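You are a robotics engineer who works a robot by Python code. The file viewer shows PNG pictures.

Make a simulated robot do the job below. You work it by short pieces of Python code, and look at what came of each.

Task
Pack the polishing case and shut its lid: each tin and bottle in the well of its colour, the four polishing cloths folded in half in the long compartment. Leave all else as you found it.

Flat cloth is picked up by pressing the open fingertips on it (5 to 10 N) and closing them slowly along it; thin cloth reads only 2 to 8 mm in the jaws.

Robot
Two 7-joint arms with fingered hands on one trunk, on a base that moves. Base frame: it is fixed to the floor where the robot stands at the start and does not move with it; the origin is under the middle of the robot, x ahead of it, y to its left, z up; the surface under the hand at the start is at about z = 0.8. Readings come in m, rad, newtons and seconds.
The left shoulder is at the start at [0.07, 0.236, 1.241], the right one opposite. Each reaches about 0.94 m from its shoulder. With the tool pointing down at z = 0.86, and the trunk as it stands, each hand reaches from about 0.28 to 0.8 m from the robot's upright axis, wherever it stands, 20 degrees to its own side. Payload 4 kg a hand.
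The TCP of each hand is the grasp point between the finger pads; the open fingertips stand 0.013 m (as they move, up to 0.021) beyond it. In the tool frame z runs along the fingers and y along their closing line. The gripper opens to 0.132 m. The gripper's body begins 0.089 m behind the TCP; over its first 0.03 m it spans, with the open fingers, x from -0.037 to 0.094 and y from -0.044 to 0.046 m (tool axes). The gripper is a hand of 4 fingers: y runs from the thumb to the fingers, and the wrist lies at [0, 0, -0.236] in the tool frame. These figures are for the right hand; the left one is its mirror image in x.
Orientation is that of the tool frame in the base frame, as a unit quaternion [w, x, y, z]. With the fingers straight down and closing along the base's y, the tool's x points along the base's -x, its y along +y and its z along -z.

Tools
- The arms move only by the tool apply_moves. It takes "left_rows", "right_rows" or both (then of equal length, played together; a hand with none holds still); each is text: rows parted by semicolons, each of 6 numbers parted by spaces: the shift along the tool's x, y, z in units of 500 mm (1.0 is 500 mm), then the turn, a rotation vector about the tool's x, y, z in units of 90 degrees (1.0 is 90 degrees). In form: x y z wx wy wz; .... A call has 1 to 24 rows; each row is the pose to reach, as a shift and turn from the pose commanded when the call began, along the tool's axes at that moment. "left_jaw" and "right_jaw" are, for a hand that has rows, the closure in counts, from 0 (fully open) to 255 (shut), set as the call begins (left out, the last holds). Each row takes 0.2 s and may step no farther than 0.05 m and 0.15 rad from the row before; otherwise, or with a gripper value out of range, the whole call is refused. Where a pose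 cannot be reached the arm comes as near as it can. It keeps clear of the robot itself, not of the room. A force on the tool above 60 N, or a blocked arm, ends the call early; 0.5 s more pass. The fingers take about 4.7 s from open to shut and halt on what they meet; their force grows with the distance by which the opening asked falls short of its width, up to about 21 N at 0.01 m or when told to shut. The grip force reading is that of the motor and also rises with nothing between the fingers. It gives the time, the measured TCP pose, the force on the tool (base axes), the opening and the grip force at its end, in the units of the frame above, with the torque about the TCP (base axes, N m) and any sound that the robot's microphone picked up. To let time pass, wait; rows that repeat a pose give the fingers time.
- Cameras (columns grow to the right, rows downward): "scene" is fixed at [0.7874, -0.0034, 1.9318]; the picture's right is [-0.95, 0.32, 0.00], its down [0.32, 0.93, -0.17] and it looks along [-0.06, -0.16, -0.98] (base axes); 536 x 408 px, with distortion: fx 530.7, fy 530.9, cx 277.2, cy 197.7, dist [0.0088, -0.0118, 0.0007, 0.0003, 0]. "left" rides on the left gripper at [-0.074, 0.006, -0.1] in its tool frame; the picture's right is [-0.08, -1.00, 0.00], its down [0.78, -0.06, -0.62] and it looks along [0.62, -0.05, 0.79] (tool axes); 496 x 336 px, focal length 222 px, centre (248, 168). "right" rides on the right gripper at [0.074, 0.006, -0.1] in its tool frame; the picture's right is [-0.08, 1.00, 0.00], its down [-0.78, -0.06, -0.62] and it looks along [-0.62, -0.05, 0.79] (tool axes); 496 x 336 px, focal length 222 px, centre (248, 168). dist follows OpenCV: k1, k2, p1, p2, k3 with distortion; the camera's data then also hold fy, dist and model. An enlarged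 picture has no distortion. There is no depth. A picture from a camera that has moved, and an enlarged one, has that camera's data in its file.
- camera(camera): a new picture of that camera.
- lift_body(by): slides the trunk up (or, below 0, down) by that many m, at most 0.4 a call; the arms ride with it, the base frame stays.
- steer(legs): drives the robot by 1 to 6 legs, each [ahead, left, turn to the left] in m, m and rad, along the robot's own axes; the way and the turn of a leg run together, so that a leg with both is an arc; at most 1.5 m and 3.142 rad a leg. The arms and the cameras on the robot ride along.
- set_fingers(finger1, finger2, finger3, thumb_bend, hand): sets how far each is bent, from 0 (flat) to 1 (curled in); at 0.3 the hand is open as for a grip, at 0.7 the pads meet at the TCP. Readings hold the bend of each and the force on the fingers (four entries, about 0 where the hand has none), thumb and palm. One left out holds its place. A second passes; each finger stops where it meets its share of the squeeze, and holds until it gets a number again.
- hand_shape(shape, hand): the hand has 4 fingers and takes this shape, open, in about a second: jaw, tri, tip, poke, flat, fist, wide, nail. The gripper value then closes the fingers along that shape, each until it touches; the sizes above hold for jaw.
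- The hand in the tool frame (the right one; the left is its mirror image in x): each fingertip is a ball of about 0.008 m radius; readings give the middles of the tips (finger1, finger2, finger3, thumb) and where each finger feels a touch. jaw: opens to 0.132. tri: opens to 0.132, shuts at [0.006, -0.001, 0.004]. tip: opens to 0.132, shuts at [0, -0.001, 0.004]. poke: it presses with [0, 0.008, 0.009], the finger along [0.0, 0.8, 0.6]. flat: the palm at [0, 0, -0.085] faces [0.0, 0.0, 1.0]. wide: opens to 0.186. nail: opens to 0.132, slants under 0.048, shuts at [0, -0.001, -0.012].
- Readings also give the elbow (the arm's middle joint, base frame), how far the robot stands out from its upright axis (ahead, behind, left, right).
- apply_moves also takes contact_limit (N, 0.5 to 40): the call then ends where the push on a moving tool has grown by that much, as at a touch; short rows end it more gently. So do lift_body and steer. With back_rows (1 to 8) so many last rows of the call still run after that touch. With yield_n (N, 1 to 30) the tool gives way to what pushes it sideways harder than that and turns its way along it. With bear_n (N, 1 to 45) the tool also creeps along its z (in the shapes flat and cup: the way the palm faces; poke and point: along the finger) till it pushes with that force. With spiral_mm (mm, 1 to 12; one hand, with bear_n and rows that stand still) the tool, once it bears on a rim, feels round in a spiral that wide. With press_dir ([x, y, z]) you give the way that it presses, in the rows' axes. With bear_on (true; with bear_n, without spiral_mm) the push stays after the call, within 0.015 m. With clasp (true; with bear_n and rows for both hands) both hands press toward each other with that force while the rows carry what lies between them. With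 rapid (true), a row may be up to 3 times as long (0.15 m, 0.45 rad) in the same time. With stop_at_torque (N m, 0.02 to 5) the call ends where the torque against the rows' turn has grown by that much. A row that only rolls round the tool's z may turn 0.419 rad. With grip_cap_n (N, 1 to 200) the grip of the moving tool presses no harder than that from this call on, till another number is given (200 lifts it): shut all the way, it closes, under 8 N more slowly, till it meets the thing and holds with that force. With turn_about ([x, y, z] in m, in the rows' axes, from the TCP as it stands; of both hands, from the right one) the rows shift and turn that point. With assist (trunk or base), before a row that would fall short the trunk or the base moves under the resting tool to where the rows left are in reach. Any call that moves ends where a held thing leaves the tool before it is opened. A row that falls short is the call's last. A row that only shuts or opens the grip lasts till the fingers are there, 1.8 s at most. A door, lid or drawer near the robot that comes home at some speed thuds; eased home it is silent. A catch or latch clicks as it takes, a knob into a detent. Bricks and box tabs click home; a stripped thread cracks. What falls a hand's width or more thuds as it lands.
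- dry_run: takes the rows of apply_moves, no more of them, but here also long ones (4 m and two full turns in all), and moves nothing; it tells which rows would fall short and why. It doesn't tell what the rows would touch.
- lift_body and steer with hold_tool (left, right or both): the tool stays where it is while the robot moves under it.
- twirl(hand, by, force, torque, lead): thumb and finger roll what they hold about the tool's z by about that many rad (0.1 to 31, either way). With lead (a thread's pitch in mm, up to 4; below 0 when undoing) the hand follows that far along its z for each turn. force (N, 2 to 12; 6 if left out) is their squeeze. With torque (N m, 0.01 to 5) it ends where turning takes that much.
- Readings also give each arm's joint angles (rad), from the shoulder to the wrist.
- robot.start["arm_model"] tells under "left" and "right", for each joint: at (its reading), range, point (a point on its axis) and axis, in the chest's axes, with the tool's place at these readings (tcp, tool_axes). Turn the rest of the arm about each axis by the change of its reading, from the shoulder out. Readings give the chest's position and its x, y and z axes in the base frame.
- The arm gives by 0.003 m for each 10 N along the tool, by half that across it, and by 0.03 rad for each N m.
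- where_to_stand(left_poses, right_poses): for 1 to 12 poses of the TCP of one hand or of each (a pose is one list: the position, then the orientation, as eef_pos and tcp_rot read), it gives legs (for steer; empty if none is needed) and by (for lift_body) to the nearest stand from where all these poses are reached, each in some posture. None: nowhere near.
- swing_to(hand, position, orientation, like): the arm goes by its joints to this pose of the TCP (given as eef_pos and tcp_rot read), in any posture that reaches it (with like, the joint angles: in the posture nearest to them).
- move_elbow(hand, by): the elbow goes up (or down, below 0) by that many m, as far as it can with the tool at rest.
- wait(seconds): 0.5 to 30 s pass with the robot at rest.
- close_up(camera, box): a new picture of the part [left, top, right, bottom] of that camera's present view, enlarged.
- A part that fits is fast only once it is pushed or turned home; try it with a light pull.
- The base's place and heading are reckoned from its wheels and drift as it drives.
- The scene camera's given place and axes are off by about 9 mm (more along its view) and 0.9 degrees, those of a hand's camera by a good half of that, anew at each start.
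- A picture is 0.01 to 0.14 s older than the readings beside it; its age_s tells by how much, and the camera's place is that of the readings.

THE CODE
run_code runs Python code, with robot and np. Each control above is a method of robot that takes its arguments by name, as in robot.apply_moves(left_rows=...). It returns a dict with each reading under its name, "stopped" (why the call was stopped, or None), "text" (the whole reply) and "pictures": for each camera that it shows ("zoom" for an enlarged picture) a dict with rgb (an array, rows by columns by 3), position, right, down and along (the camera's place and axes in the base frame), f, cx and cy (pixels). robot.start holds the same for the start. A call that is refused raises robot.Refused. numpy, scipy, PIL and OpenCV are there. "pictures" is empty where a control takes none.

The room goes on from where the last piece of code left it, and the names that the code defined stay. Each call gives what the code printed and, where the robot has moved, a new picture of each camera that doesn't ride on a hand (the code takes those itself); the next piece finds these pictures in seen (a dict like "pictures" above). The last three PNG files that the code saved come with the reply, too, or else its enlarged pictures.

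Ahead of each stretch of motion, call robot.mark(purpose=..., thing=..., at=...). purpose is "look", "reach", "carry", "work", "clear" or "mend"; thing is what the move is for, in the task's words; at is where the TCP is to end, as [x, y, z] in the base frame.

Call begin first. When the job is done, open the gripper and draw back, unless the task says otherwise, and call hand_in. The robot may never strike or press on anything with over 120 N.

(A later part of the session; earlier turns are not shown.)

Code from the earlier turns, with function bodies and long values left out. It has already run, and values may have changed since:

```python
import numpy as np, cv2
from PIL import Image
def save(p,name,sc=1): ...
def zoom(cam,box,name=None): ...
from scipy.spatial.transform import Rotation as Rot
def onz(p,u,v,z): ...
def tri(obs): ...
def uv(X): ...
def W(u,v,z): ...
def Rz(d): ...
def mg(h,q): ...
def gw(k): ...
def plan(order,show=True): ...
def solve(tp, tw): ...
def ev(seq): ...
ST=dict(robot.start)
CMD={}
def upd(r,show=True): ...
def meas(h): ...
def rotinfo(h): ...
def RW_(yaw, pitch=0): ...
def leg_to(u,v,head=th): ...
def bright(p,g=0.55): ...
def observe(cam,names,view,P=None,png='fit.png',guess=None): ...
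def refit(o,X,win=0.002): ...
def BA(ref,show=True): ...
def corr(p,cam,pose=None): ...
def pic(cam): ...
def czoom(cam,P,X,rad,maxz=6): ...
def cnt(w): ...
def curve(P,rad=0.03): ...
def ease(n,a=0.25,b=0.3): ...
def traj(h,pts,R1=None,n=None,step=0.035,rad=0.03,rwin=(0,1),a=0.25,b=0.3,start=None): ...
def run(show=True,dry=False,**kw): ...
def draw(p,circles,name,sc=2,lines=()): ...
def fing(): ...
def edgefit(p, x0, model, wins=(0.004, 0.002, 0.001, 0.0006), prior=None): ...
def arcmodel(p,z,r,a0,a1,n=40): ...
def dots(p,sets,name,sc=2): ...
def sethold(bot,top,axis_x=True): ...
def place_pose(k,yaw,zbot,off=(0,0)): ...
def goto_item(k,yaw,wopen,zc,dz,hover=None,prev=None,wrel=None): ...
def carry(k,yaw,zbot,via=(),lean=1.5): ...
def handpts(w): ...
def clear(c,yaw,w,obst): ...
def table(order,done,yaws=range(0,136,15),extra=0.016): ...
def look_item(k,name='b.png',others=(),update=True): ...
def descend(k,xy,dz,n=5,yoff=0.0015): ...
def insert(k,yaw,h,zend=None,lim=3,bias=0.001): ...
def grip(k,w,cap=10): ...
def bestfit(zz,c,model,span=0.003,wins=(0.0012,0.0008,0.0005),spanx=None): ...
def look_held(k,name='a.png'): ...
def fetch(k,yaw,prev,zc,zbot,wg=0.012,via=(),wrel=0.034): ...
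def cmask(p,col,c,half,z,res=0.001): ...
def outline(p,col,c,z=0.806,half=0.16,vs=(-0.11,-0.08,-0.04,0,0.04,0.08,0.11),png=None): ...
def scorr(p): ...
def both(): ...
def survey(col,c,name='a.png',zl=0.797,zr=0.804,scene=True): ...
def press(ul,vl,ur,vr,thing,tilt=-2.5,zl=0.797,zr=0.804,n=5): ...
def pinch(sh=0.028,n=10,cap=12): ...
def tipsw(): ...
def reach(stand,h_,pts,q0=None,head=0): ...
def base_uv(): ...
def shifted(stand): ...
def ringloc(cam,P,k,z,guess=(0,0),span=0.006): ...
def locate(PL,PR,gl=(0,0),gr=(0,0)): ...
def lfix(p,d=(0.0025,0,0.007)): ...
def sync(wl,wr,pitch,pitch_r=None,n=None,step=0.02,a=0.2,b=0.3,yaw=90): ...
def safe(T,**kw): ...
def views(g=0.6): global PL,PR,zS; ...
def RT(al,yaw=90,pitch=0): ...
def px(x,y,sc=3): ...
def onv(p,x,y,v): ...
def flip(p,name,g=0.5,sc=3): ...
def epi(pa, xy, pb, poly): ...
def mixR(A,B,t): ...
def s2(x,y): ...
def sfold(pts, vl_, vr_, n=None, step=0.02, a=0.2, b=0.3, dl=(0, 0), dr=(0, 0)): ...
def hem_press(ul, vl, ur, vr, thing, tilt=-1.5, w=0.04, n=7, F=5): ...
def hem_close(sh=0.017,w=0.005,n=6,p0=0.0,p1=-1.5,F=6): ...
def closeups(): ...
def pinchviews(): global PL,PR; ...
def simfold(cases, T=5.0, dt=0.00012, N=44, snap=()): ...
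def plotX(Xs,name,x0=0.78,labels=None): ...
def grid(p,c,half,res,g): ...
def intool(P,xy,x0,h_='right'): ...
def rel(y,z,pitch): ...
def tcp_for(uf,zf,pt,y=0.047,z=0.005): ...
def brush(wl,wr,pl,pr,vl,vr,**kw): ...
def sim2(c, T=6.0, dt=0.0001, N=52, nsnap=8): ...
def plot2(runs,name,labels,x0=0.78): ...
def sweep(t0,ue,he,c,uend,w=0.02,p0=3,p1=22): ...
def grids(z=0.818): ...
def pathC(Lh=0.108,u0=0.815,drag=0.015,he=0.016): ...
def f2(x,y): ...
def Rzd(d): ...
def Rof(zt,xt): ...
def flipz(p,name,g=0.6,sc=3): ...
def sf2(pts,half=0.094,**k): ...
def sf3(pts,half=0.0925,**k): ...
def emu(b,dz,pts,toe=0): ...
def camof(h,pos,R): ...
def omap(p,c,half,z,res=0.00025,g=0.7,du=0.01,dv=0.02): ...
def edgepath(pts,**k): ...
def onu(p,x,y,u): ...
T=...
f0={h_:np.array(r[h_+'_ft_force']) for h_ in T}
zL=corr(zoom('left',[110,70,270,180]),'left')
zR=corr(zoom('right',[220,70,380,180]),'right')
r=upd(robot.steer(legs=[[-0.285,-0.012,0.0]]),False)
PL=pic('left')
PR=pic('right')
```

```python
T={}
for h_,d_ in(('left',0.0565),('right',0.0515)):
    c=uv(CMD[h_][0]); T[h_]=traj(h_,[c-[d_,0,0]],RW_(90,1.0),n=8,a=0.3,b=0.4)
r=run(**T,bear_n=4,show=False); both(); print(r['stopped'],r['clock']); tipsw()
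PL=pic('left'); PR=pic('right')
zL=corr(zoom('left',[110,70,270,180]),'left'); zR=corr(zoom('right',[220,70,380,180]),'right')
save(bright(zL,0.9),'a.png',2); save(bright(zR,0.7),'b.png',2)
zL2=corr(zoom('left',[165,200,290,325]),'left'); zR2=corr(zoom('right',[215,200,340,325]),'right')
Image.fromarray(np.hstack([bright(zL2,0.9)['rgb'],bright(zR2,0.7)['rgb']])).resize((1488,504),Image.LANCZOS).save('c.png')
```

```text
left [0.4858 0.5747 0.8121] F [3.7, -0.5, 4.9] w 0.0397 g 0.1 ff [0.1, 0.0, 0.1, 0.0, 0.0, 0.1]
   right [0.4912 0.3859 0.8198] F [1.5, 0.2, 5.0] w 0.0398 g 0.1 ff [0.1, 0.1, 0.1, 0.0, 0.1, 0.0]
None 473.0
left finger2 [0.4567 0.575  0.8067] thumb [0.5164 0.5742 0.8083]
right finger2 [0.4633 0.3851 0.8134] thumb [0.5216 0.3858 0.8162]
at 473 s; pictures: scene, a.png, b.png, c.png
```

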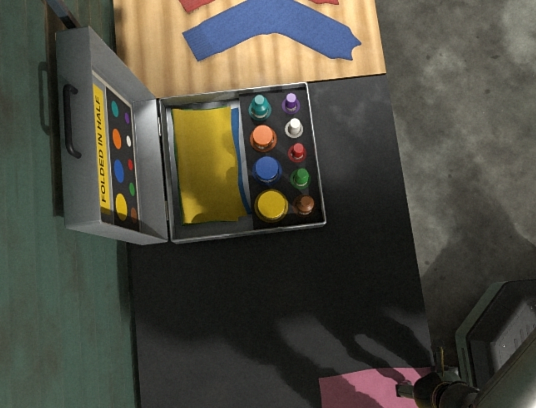

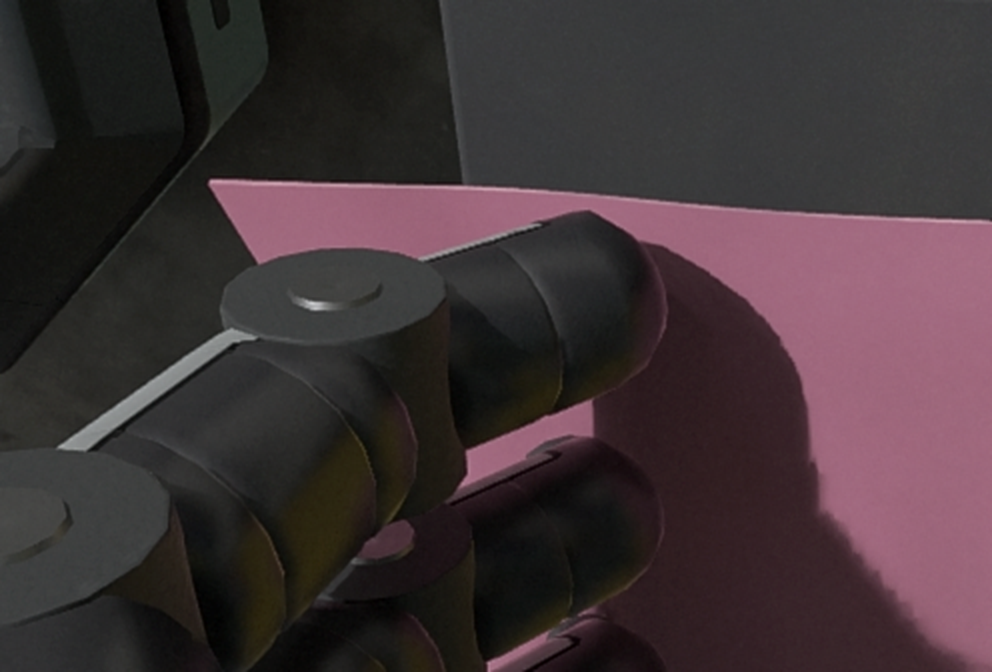

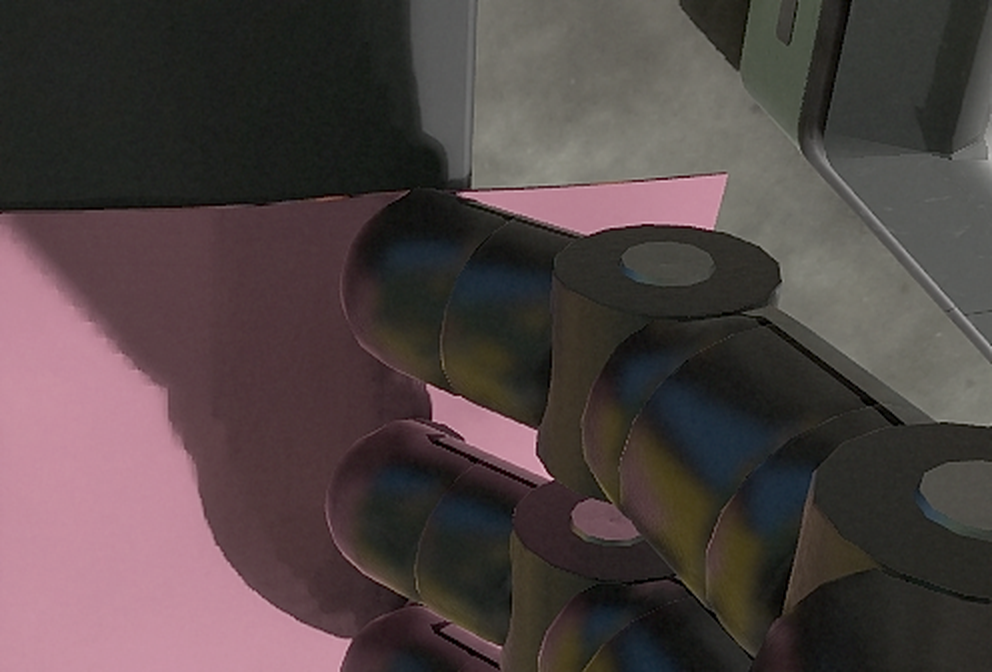

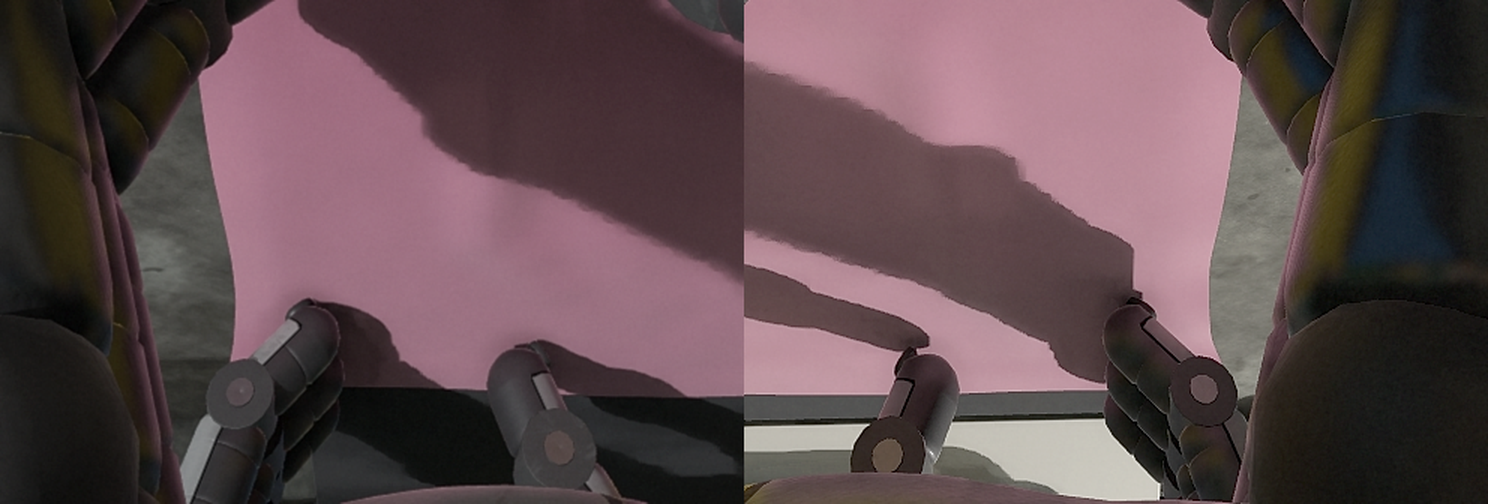

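```python
le=[uv(onz(zL,*s2(*q),0.797)) for q in[(441,5),(464,183)]]; re=[uv(onz(zR,*s2(*q),0.804)) for q in[(477,0),(470,188)]]
print(le,re)
cl=uv(onz(zL,*s2(560,194),0.798)); cr=uv(onz(zR,*s2(420,190),0.805)); print(cl,cr)
E={'left':(le[1][0],0.574,0.7963),'right':(re[1][0],0.3875,0.803)}
for h_ in E: CMD[h_]=(meas(h_)[0],CMD[h_][1])
T=edgepath([(0.028,0.032,8),(-0.018,0.036,33),(-0.038,0.016,52),(-0.032,-0.002,60),(-0.016,-0.002,60),(-0.002,0.0,60)],n=17,a=0.18,b=0.35)
for h_ in T:
    Rs=[CMD[h_][1]]+[t[1] for t in T[h_]]; print(max(np.linalg.norm(Rot.from_matrix(a.T@b).as_rotvec()) for a,b in zip(Rs[:-1],Rs[1:])))
for p,R in T['right']:
    f=uv(p+R@np.array([0,0.028,0.005]))-E['right']; t=uv(p+R@np.array([0,-0.028,0.005]))-E['right']
    print(f[[0,2]].round(3),t[[0,2]].round(3))
run(dry=True,**T)
```

```text
[array([0.4472, 0.6192, 0.797 ]), array([0.4476, 0.6043, 0.797 ])] [array([0.4564, 0.3421, 0.804 ]), array([0.4561, 0.3582, 0.804 ])]
[0.4562 0.6042 0.798 ] [0.4607 0.3577 0.805 ]
0.13394172937663987
0.13394172937663987
[0.007 0.013] [0.063 0.015]
[0.005 0.018] [0.061 0.021]
[0.002 0.023] [0.058 0.03 ]
[-0.005  0.022] [0.05  0.035]
[-0.015  0.021] [0.038 0.039]
[-0.027  0.019] [0.024 0.043]
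[-0.037  0.017] [0.011 0.046]
[-0.044  0.012] [-0.001  0.047]
[-0.051 -0.   ] [-0.012  0.04 ]
[-0.05  -0.013] [-0.017  0.032]
[-0.045 -0.027] [-0.015  0.021]
[-0.037 -0.029] [-0.009  0.02 ]
[-0.027 -0.029] [0.001 0.02 ]
[-0.02  -0.028] [0.008 0.02 ]
[-0.015 -0.028] [0.013 0.021]
[-0.013 -0.027] [0.015 0.022]
[-0.012 -0.027] [0.016 0.022]
every row is in reach
left fingertips at the last pose, as now bent (base frame): [[0.549, 0.493, 0.768], [0.544, 0.471, 0.768], [0.54, 0.448, 0.768], [0.572, 0.465, 0.818]]
right fingertips at the last pose, as now bent (base frame): [[0.509, 0.264, 0.773], [0.515, 0.287, 0.774], [0.519, 0.309, 0.773], [0.542, 0.281, 0.825]]
at 473 s; pictures: scene
```

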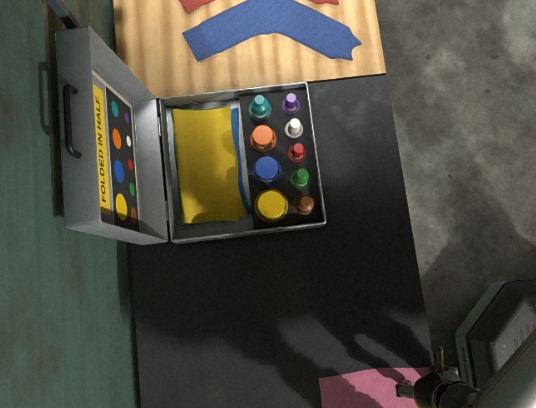

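```python
robot.mark(purpose='reach',thing='pink polishing cloth',at=list(T['right'][-1][0]))
r=safe(T); tipsw()
PL=pic('left'); PR=pic('right')
zL=corr(zoom('left',[175,75,335,215]),'left'); zR=corr(zoom('right',[160,75,320,215]),'right')
save(bright(zL,0.7),'a.png',2); save(bright(zR,0.55),'b.png',2)
```

```text
left [0.4441 0.574  0.7946] F [0.8, 1.3, 1.0] w 0.0399 g 0.1 ff [0.0, 0.0, 0.0, 0.0, 0.0, 0.0]
   right [0.4531 0.3869 0.8006] F [-1.2, 0.8, 1.1] w 0.0399 g 0.2 ff [0.1, 0.1, 0.1, 0.0, 0.0, 0.1]
None 478.9
left finger2 [0.4348 0.5743 0.7682] thumb [0.4633 0.5734 0.8187]
right finger2 [0.4441 0.3861 0.7734] thumb [0.4718 0.3868 0.8248]
at 479 s; pictures: scene, a.png, b.png
```

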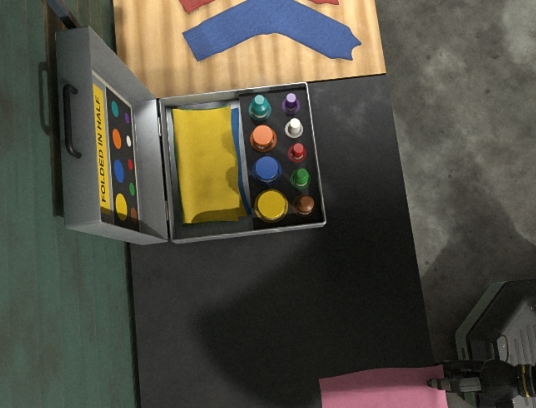

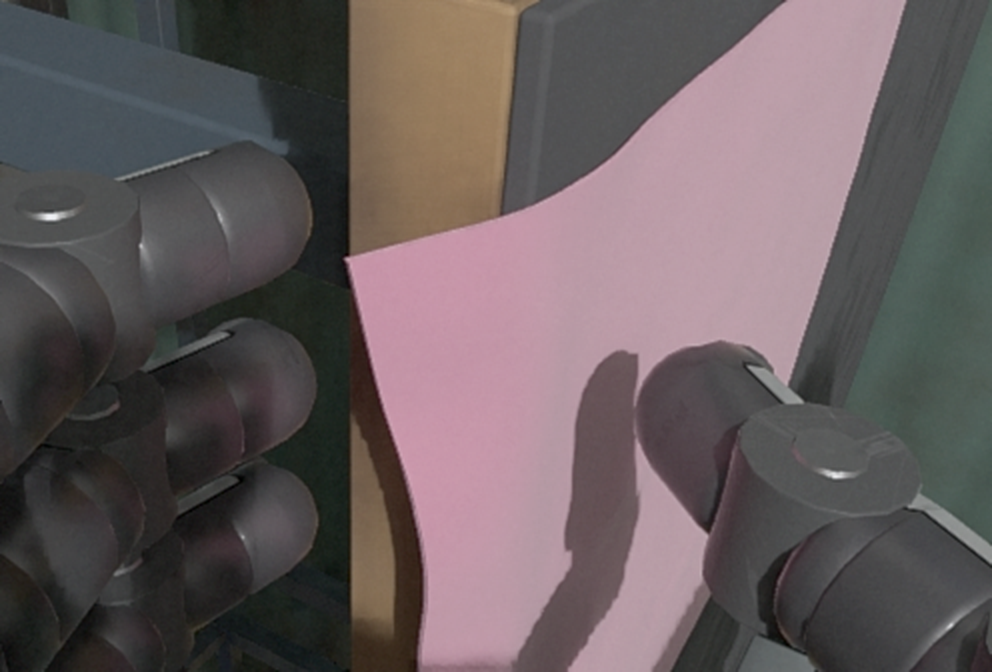

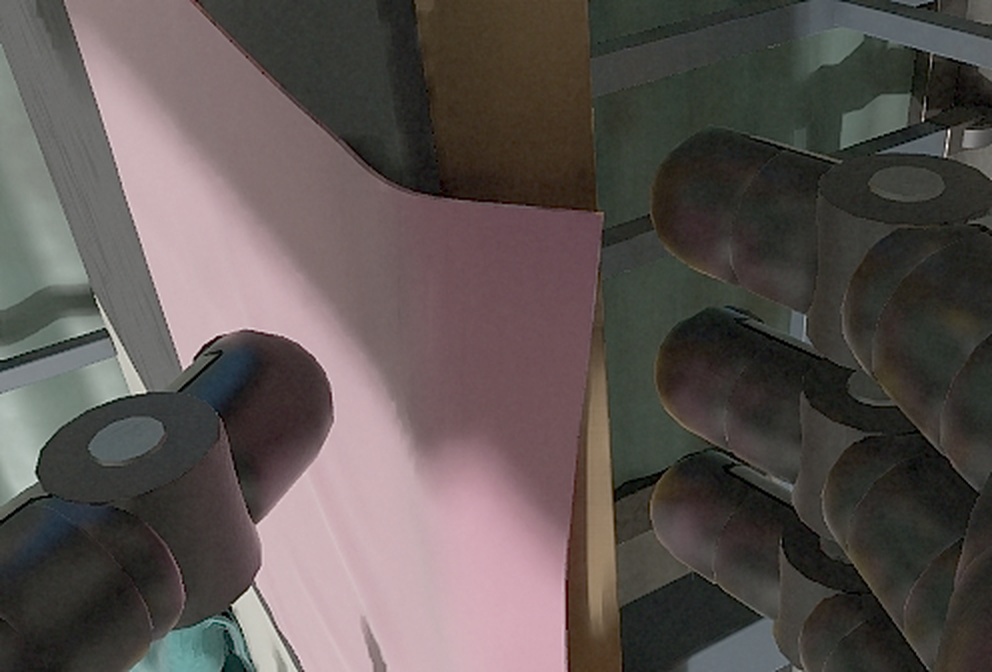

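```python
robot.mark(purpose='work',thing='pink polishing cloth',at=list(W(0.446,0.3875,0.811)))
T=sync([(E['left'][0]-0.0085,0.574,E['left'][2]+0.0085)],[(E['right'][0]-0.0105,0.3875,E['right'][2]+0.009)],[60],n=6,a=0.0,b=0.2)
for h_ in T: T[h_]=T[h_]+[T[h_][-1]]
r=safe(T,left_jaw=cnt(0.005),right_jaw=cnt(0.005)); tipsw()
zL=corr(zoom('left',[175,75,335,215]),'left'); zR=corr(zoom('right',[160,75,320,215]),'right')
save(bright(zL,0.7),'a.png',2); save(bright(zR,0.55),'b.png',2)
```

```text
left [0.4383 0.5734 0.8029] F [0.3, 1.1, 0.6] w 0.0045 g 0.0 ff [0.0, 0.0, 0.0, 0.0, 0.0, 0.0]
   right [0.445  0.3867 0.8088] F [-1.2, 1.0, 0.9] w 0.005 g 0.0 ff [0.1, 0.1, 0.1, 0.0, 0.1, 0.0]
None 480.8
left finger2 [0.4368 0.5732 0.7901] thumb [0.4465 0.5728 0.8111]
right finger2 [0.4439 0.3868 0.7969] thumb [0.4553 0.3873 0.8175]
at 481 s; pictures: scene, a.png, b.png
```

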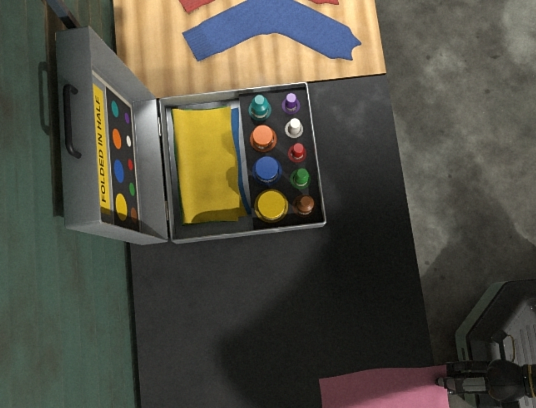

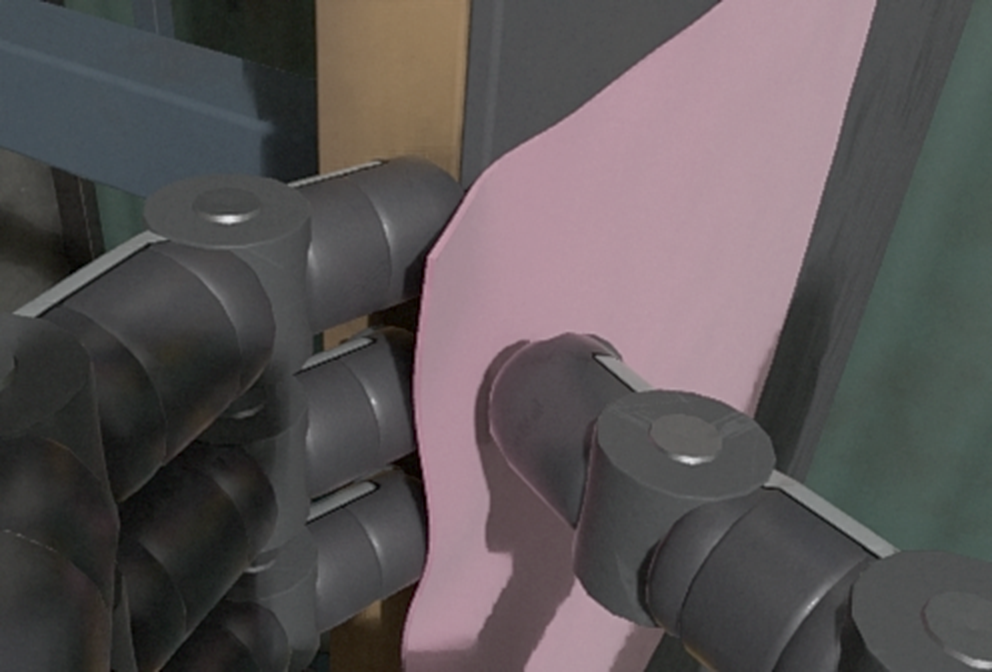

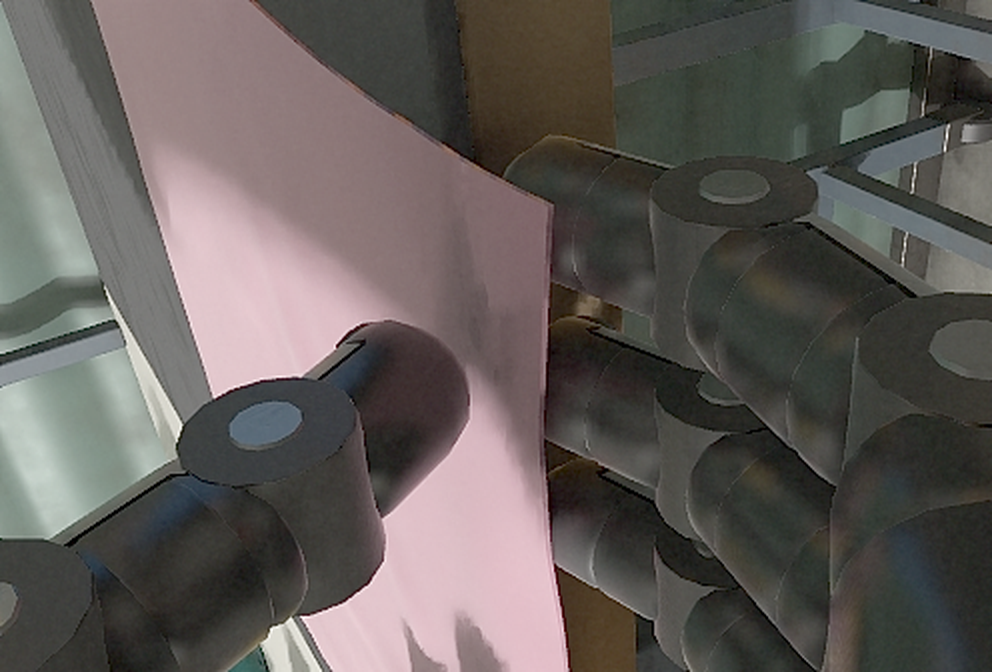

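```python
for h_ in('right','left'):
    r=upd(robot.set_fingers(finger1=0.67,finger2=0.76,finger3=0.67,thumb_bend=0.74,hand=h_),False); print(r[h_+'_bend'],r[h_+'_fingertips'])
both(); tipsw()
zL=corr(zoom('left',[195,95,305,205]),'left'); zR=corr(zoom('right',[190,95,300,205]),'right')
save(bright(zL,0.7),'a.png',2); save(bright(zR,0.55),'b.png',2)
```

```text
[0.67, 0.7, 0.67, 0.7] [[0.0227, 0.0127, 0.0056], [0.0003, 0.0079, 0.004], [-0.0228, 0.0123, 0.0055], [0.0, -0.0087, 0.0026]]
[0.67, 0.7, 0.67, 0.69] [[-0.023, 0.0131, 0.0048], [-0.0005, 0.0081, 0.0039], [0.0231, 0.0131, 0.0054], [0.0002, -0.0095, 0.0021]]
   left [0.438  0.5738 0.8027] F [0.5, 1.1, 0.7] w 0.017 g 0.0 ff [0.0, 0.0, 0.0, 0.1, 0.0, 0.1]
   right [0.4452 0.3868 0.8091] F [-0.7, 0.9, 1.9] w 0.0169 g 0.0 ff [0.1, 0.1, 0.0, 0.0, 0.0, 0.1]
left finger2 [0.4373 0.5743 0.7937] thumb [0.4445 0.5736 0.8099]
right finger2 [0.4447 0.3865 0.8003] thumb [0.4518 0.3868 0.8153]
at 483 s; pictures: scene, a.png, b.png
```

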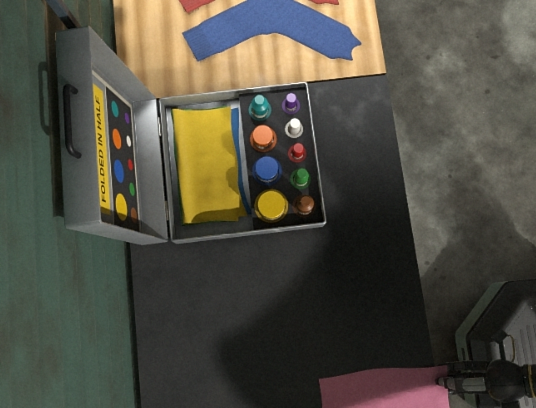

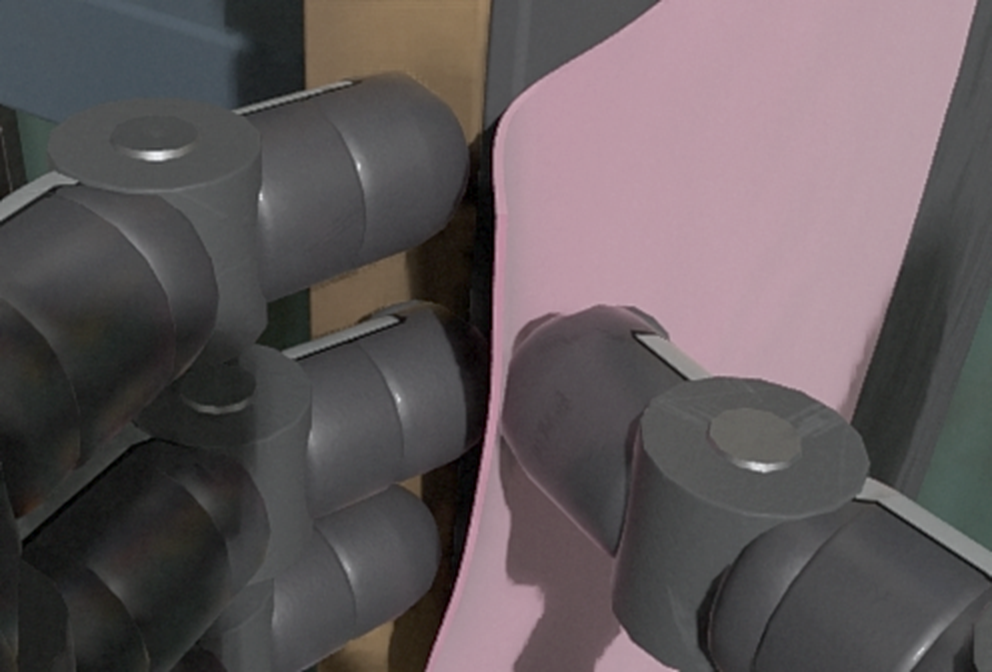

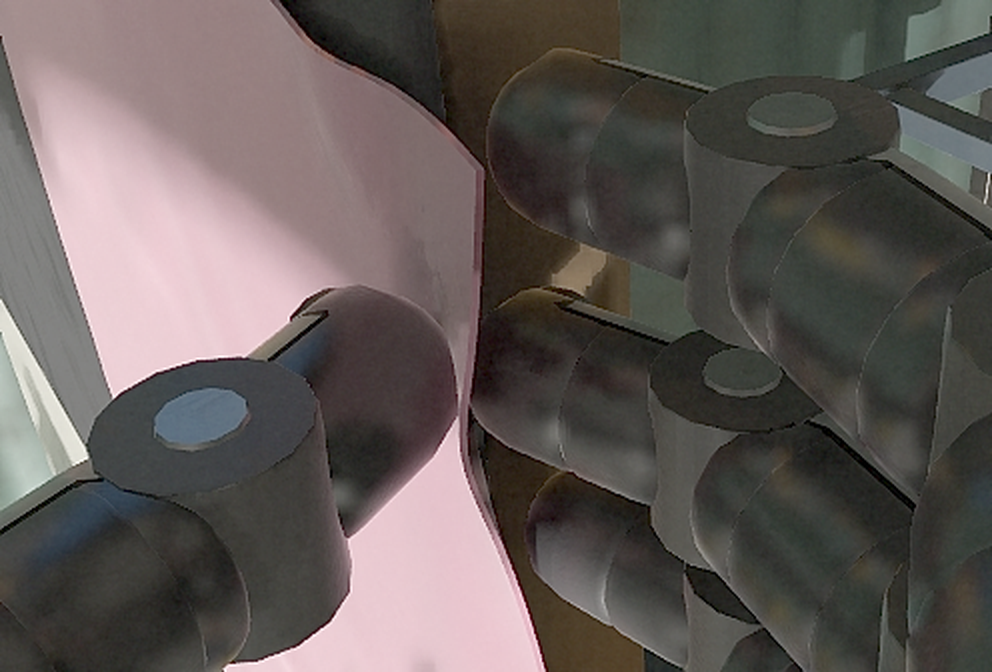

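```python
robot.mark(purpose='carry',thing='pink polishing cloth',at=list(W(0.525,0.388,1.18)))
pts=[(0.445,0.84,56),(0.467,0.92,36),(0.505,1.04,12),(0.525,1.18,0)]
wl=[(u-0.006*(1-i/3)-0.001,0.5738,z-0.007) for i,(u,z,p) in enumerate(pts)]; wr=[(u,0.3878,z) for u,z,p in pts]
T=sync(wl,wr,[p for _,_,p in pts],step=0.028,a=0.25,b=0.3); print(len(T['left']))
r=safe(T)
pinchviews(); save(bright(PL,0.7),'b.png',2); save(bright(PR,0.6),'c.png',2)
```

```text
19
   left [0.5225 0.5742 1.1708] F [0.4, 0.2, 0.2] w 0.017 g 0.1 ff [0.0, 0.0, 0.0, 0.1, 0.1, 0.0]
   right [0.5237 0.3875 1.1779] F [-1.4, 0.7, 0.4] w 0.0167 g 0.1 ff [0.1, 0.0, 0.1, 0.0, 0.1, 0.1]
None 487.7
at 488 s; pictures: scene, a.png, b.png, c.png
```

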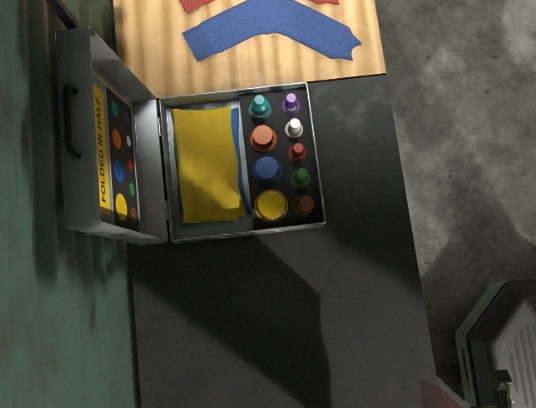

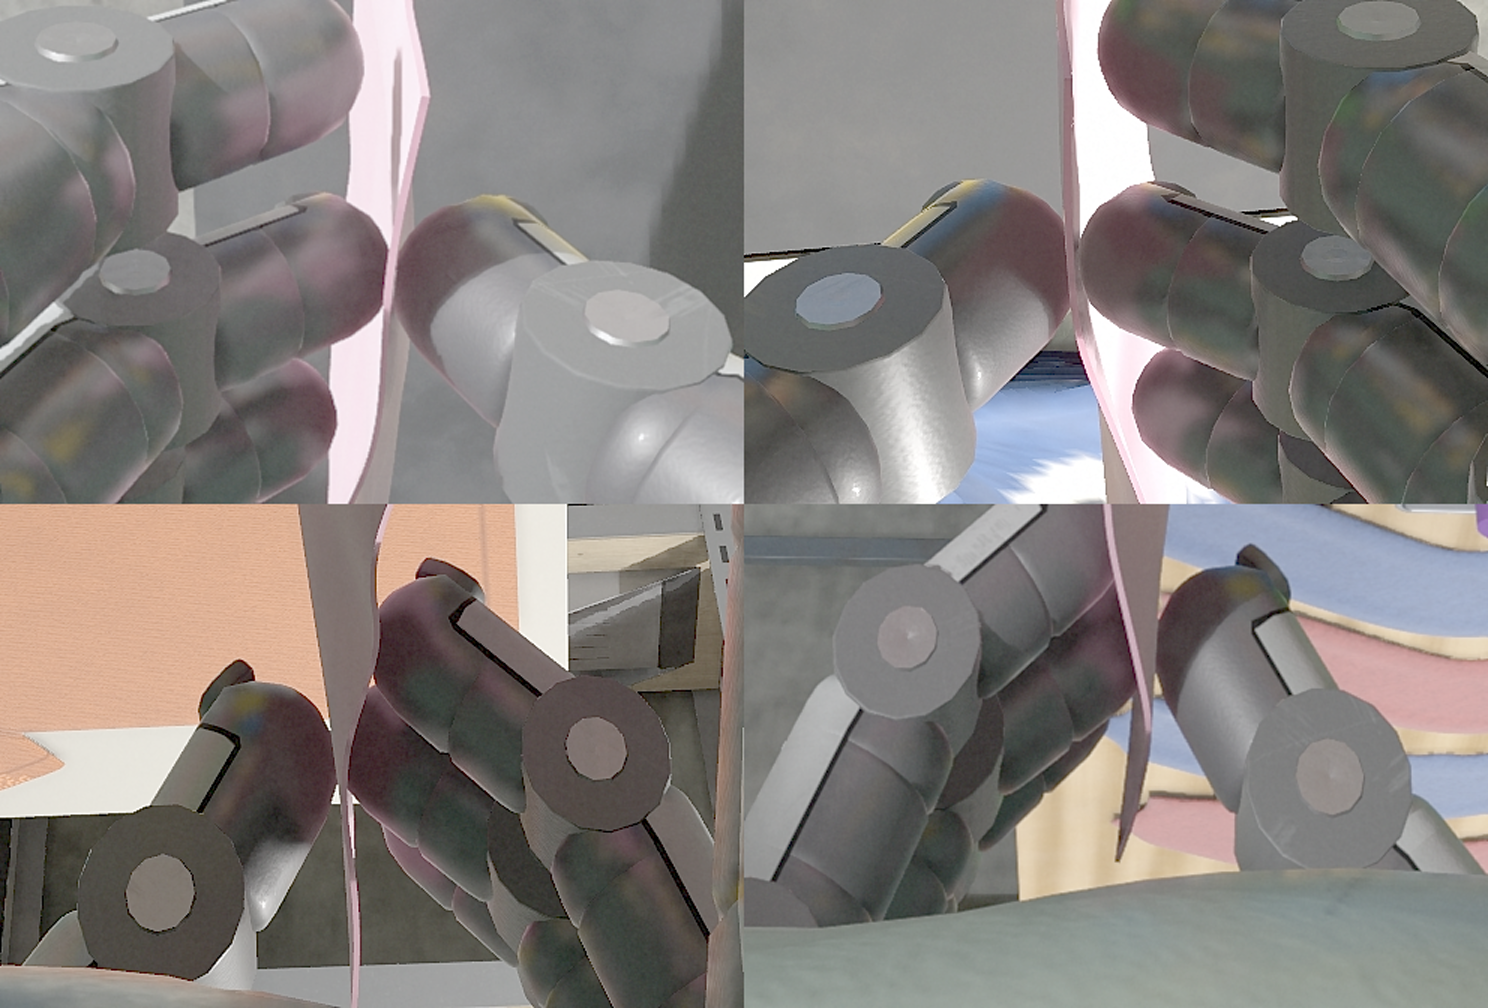

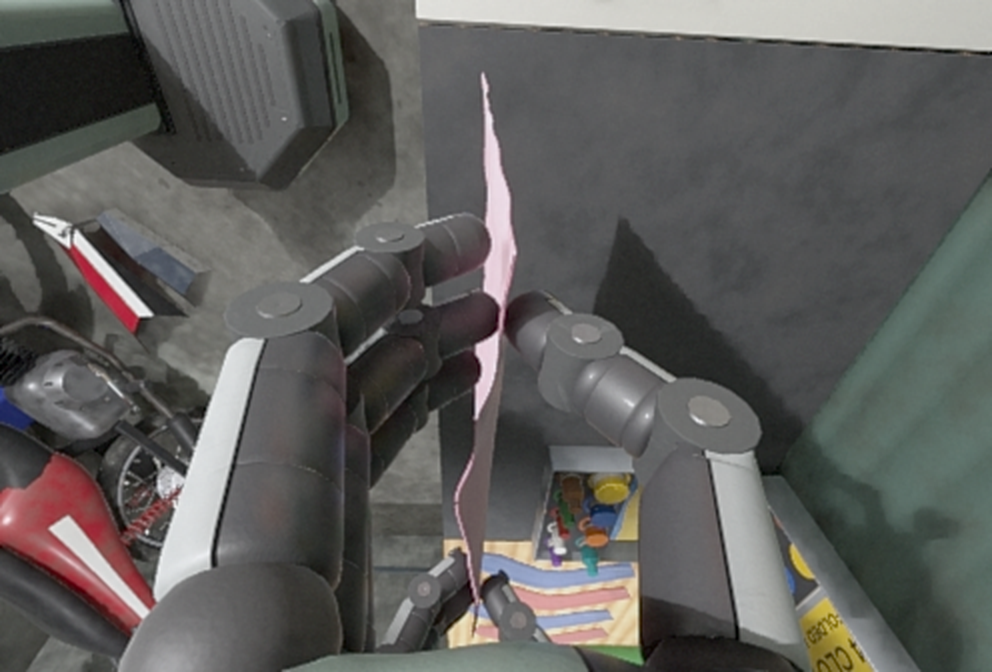

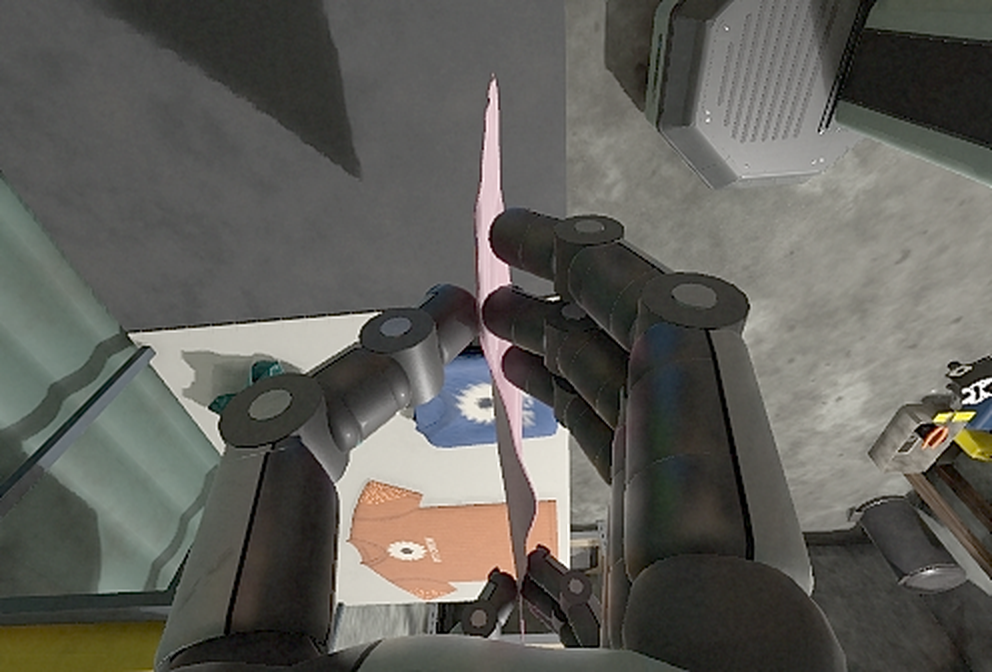

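```python
robot.mark(purpose='carry',thing='pink polishing cloth',at=list(W(0.822,-0.2,1.18)))
leg=leg_to(0.197,-0.108); print(leg)
r=upd(robot.steer(legs=[leg]),False); both(); print(r['stopped'],r['clock'],base_uv(),ST['robot x, y, heading'],ST['chest position'])
for h_ in('left','right'): CMD[h_]=meas(h_)
```

```text
[0.29363908242421743, -0.5895326032212005, -0.008439510239319548]
   left [ 0.8194 -0.0108  1.1712] F [0.6, 0.4, 0.0] w 0.017 g 0.2 ff [0.0, 0.0, 0.1, 0.0, 0.0, 0.1]
   right [ 0.8198 -0.1972  1.1787] F [-1.4, 0.6, 0.2] w 0.0167 g 0.0 ff [0.1, 0.0, 0.0, 0.0, 0.0, 0.0]
None 492.8 [ 0.1956 -0.1032] [0.1699, -0.1416, -0.207] [0.1757, -0.1412, 1.2349]
at 493 s; pictures: scene
```

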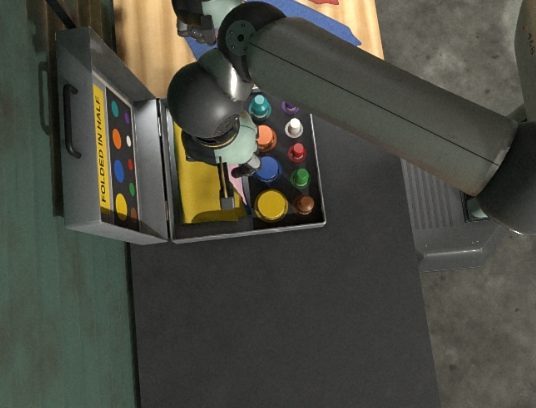

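```python
PL=pic('left'); PR=pic('right')
zL=lfix(corr(zoom('left',[215,0,350,150]),'left')); zR=corr(zoom('right',[150,0,285,150]),'right')
save(bright(zL,0.7),'a.png',2); save(bright(zR,0.6),'b.png',2)
```

```text
at 494 s; pictures: a.png, b.png
```

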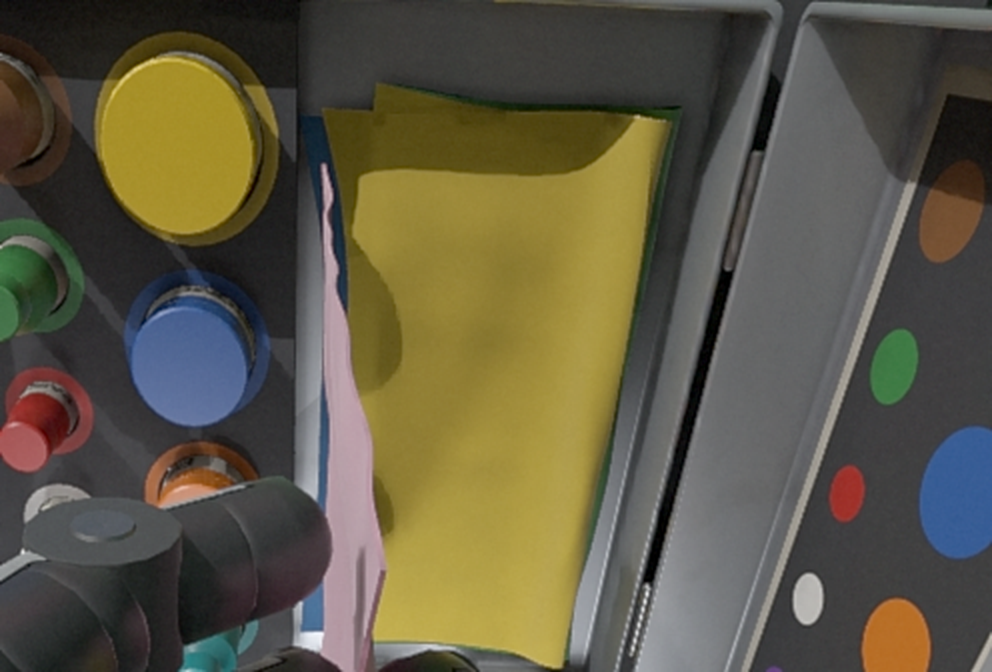

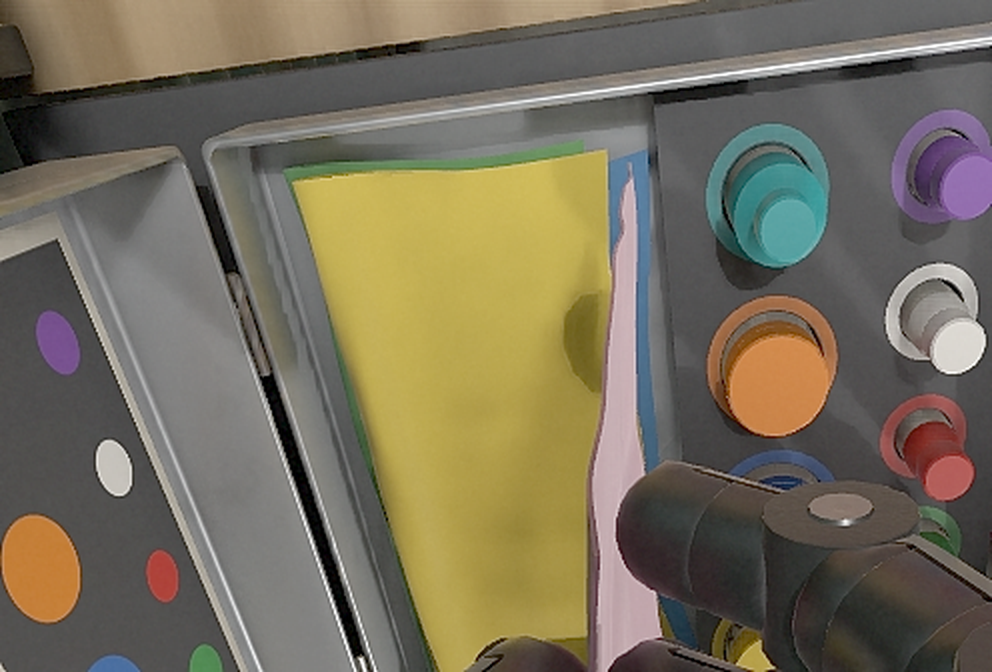

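```python
print('green L',[uv(onz(zL,*s2(*q),0.817)).round(3) for q in[(377,84),(681,107)]],'R',[uv(onz(zR,*s2(*q),0.817)).round(3) for q in[(583,142),(284,170)]])
print('insert',uv(onz(zL,*s2(300,5),0.833)).round(3),uv(onz(zR,*s2(654,97),0.833)).round(3))
print('back wall',uv(onz(zL,*s2(768,20),0.85)).round(3),uv(onz(zR,*s2(212,150),0.85)).round(3))
for z_ in(0.925,): print('hem corners',uv(onz(zL,*s2(324,163),z_)).round(3),uv(onz(zR,*s2(631,165),z_)).round(3))
# height of yellow's fold from both hand cameras
print('fold corner right',uv(tri([(zL,*s2(560,668)),(zR,*s2(294,181))])[0]))
```

```text
green L [array([0.832, 0.033, 0.817]), array([0.951, 0.034, 0.817])] R [array([ 0.835, -0.226,  0.817]), array([ 0.958, -0.227,  0.817])]
insert [0.801 0.056 0.833] [ 0.805 -0.24   0.833]
back wall [0.965 0.063 0.85 ] [ 0.972 -0.239  0.85 ]
hem corners [0.813 0.019 0.925] [ 0.814 -0.23   0.925]
fold corner right [ 0.9532 -0.2234  0.8251]
at 494 s; pictures: none, as the robot has not moved
```

```python
def sf4(pts,half=0.093,v=-0.093,dul=-0.003,**k):
    wl=[(u-0.001+dul,v+half,z-0.007) for u,z,p in pts]; wr=[(u,v-half,z) for u,z,p in pts]
    return sync(wl,wr,[q[2] for q in pts],**k)
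T1=sf4([(0.823,1.103,0),(0.828,1.077,0),(0.849,1.054,3),(0.889,1.013,11),(0.954,0.948,22)],step=0.02,a=0.15,b=0.25)
robot.mark(purpose='work',thing='pink polishing cloth',at=list(W(0.856,-0.186,0.851)))
print(len(T1['left'])); r=safe(T1)
PL=pic('left'); PR=pic('right'); save(bright(PL,0.7),'a.png',2); save(bright(PR,0.6),'b.png',2)
```

```text
18
   left [ 0.9511 -0.0018  0.9414] F [0.4, 0.5, 0.4] w 0.017 g 0.0 ff [0.0, 0.1, 0.1, 0.0, 0.0, 0.0]
   right [ 0.9548 -0.1872  0.9481] F [-1.5, 0.7, 0.4] w 0.0167 g 0.1 ff [0.1, 0.0, 0.0, 0.0, 0.1, 0.0]
None 498.8
at 499 s; pictures: scene, a.png, b.png
```

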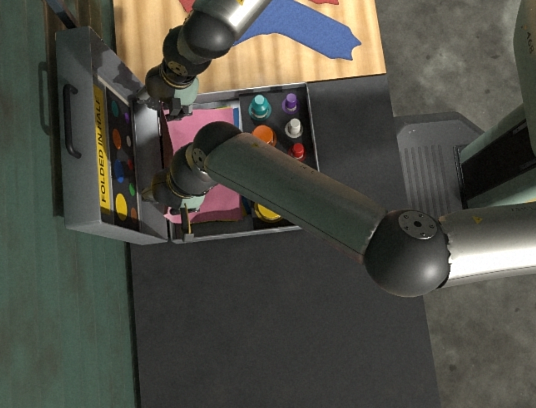

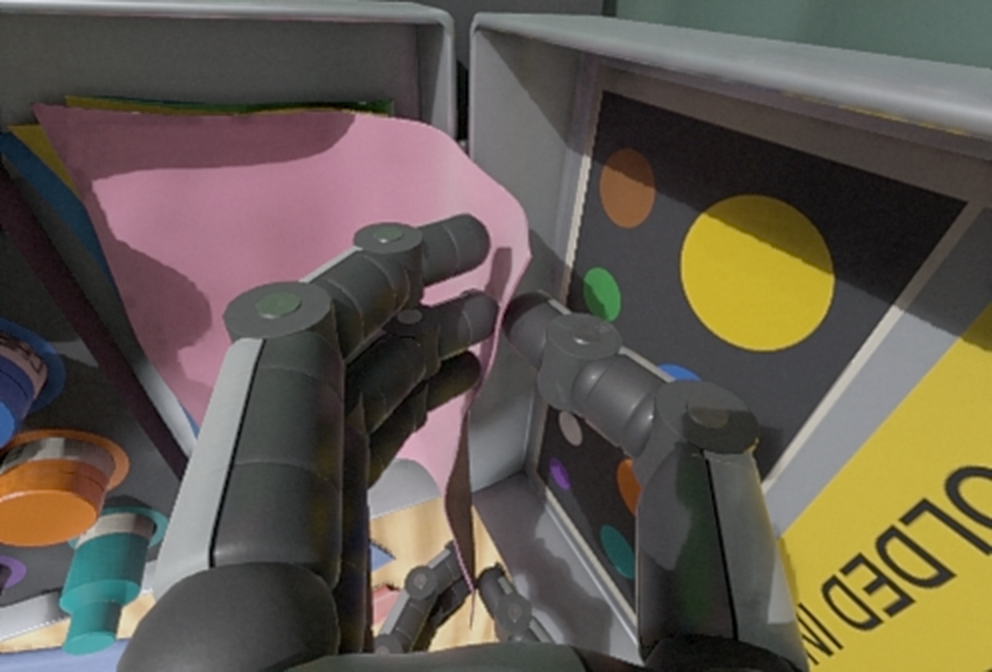

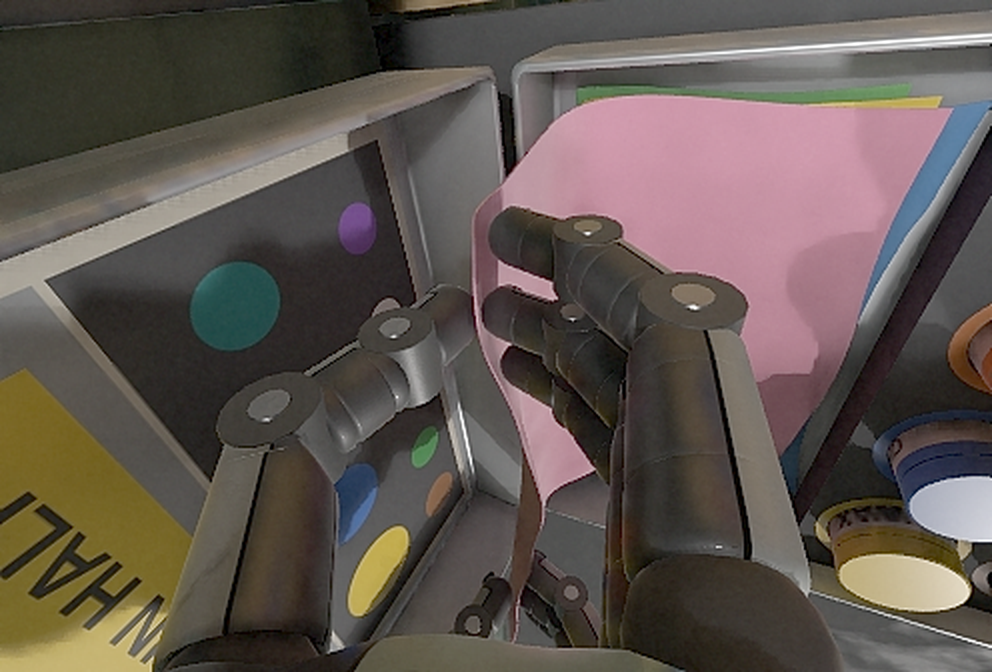

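```python
PLf=lfix(PL)
for q in [(32,104),(70,175),(108,265),(145,350),(197,425),(230,115),(380,115)]:
    print('L',q,uv(onz(PLf,*s2(*q),0.819)).round(3))
for q in [(952,108),(915,180),(875,265),(840,365),(785,450),(750,102),(620,97)]:
    print('R',q,uv(onz(PR,*s2(*q),0.819)).round(3))
```

```text
L (32, 104) [0.824 0.032 0.819]
L (70, 175) [0.824 0.007 0.819]
L (108, 265) [ 0.821 -0.033  0.819]
L (145, 350) [ 0.818 -0.081  0.819]
L (197, 425) [ 0.824 -0.14   0.819]
L (230, 115) [0.885 0.027 0.819]
L (380, 115) [0.945 0.027 0.819]
R (952, 108) [ 0.823 -0.218  0.819]
R (915, 180) [ 0.823 -0.192  0.819]
R (875, 265) [ 0.823 -0.155  0.819]
R (840, 365) [ 0.817 -0.098  0.819]
R (785, 450) [ 0.822 -0.027  0.819]
R (750, 102) [ 0.887 -0.22   0.819]
R (620, 97) [ 0.939 -0.223  0.819]
at 499 s; pictures: none, as the robot has not moved
```

```python
T2=sf4([(0.930,0.926,15),(0.895,0.894,7),(0.869,0.866,1),(0.856,0.850,0)],step=0.018,a=0.25,b=0.3,dul=-0.002)
r=safe(T2)
PL=pic('left'); PR=pic('right'); save(bright(PL,0.7),'a.png',2); save(bright(PR,0.6),'b.png',2)
```

```text
left [ 0.8541 -0.0007  0.8437] F [0.7, 0.2, -0.3] w 0.017 g 0.0 ff [0.0, 0.0, 0.0, 0.1, 0.0, 0.0]
   right [ 0.8579 -0.1871  0.8499] F [-1.5, 0.6, 0.3] w 0.0167 g 0.0 ff [0.0, 0.0, 0.0, 0.0, 0.0, 0.0]
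None 501.3
at 501 s; pictures: scene, a.png, b.png
```

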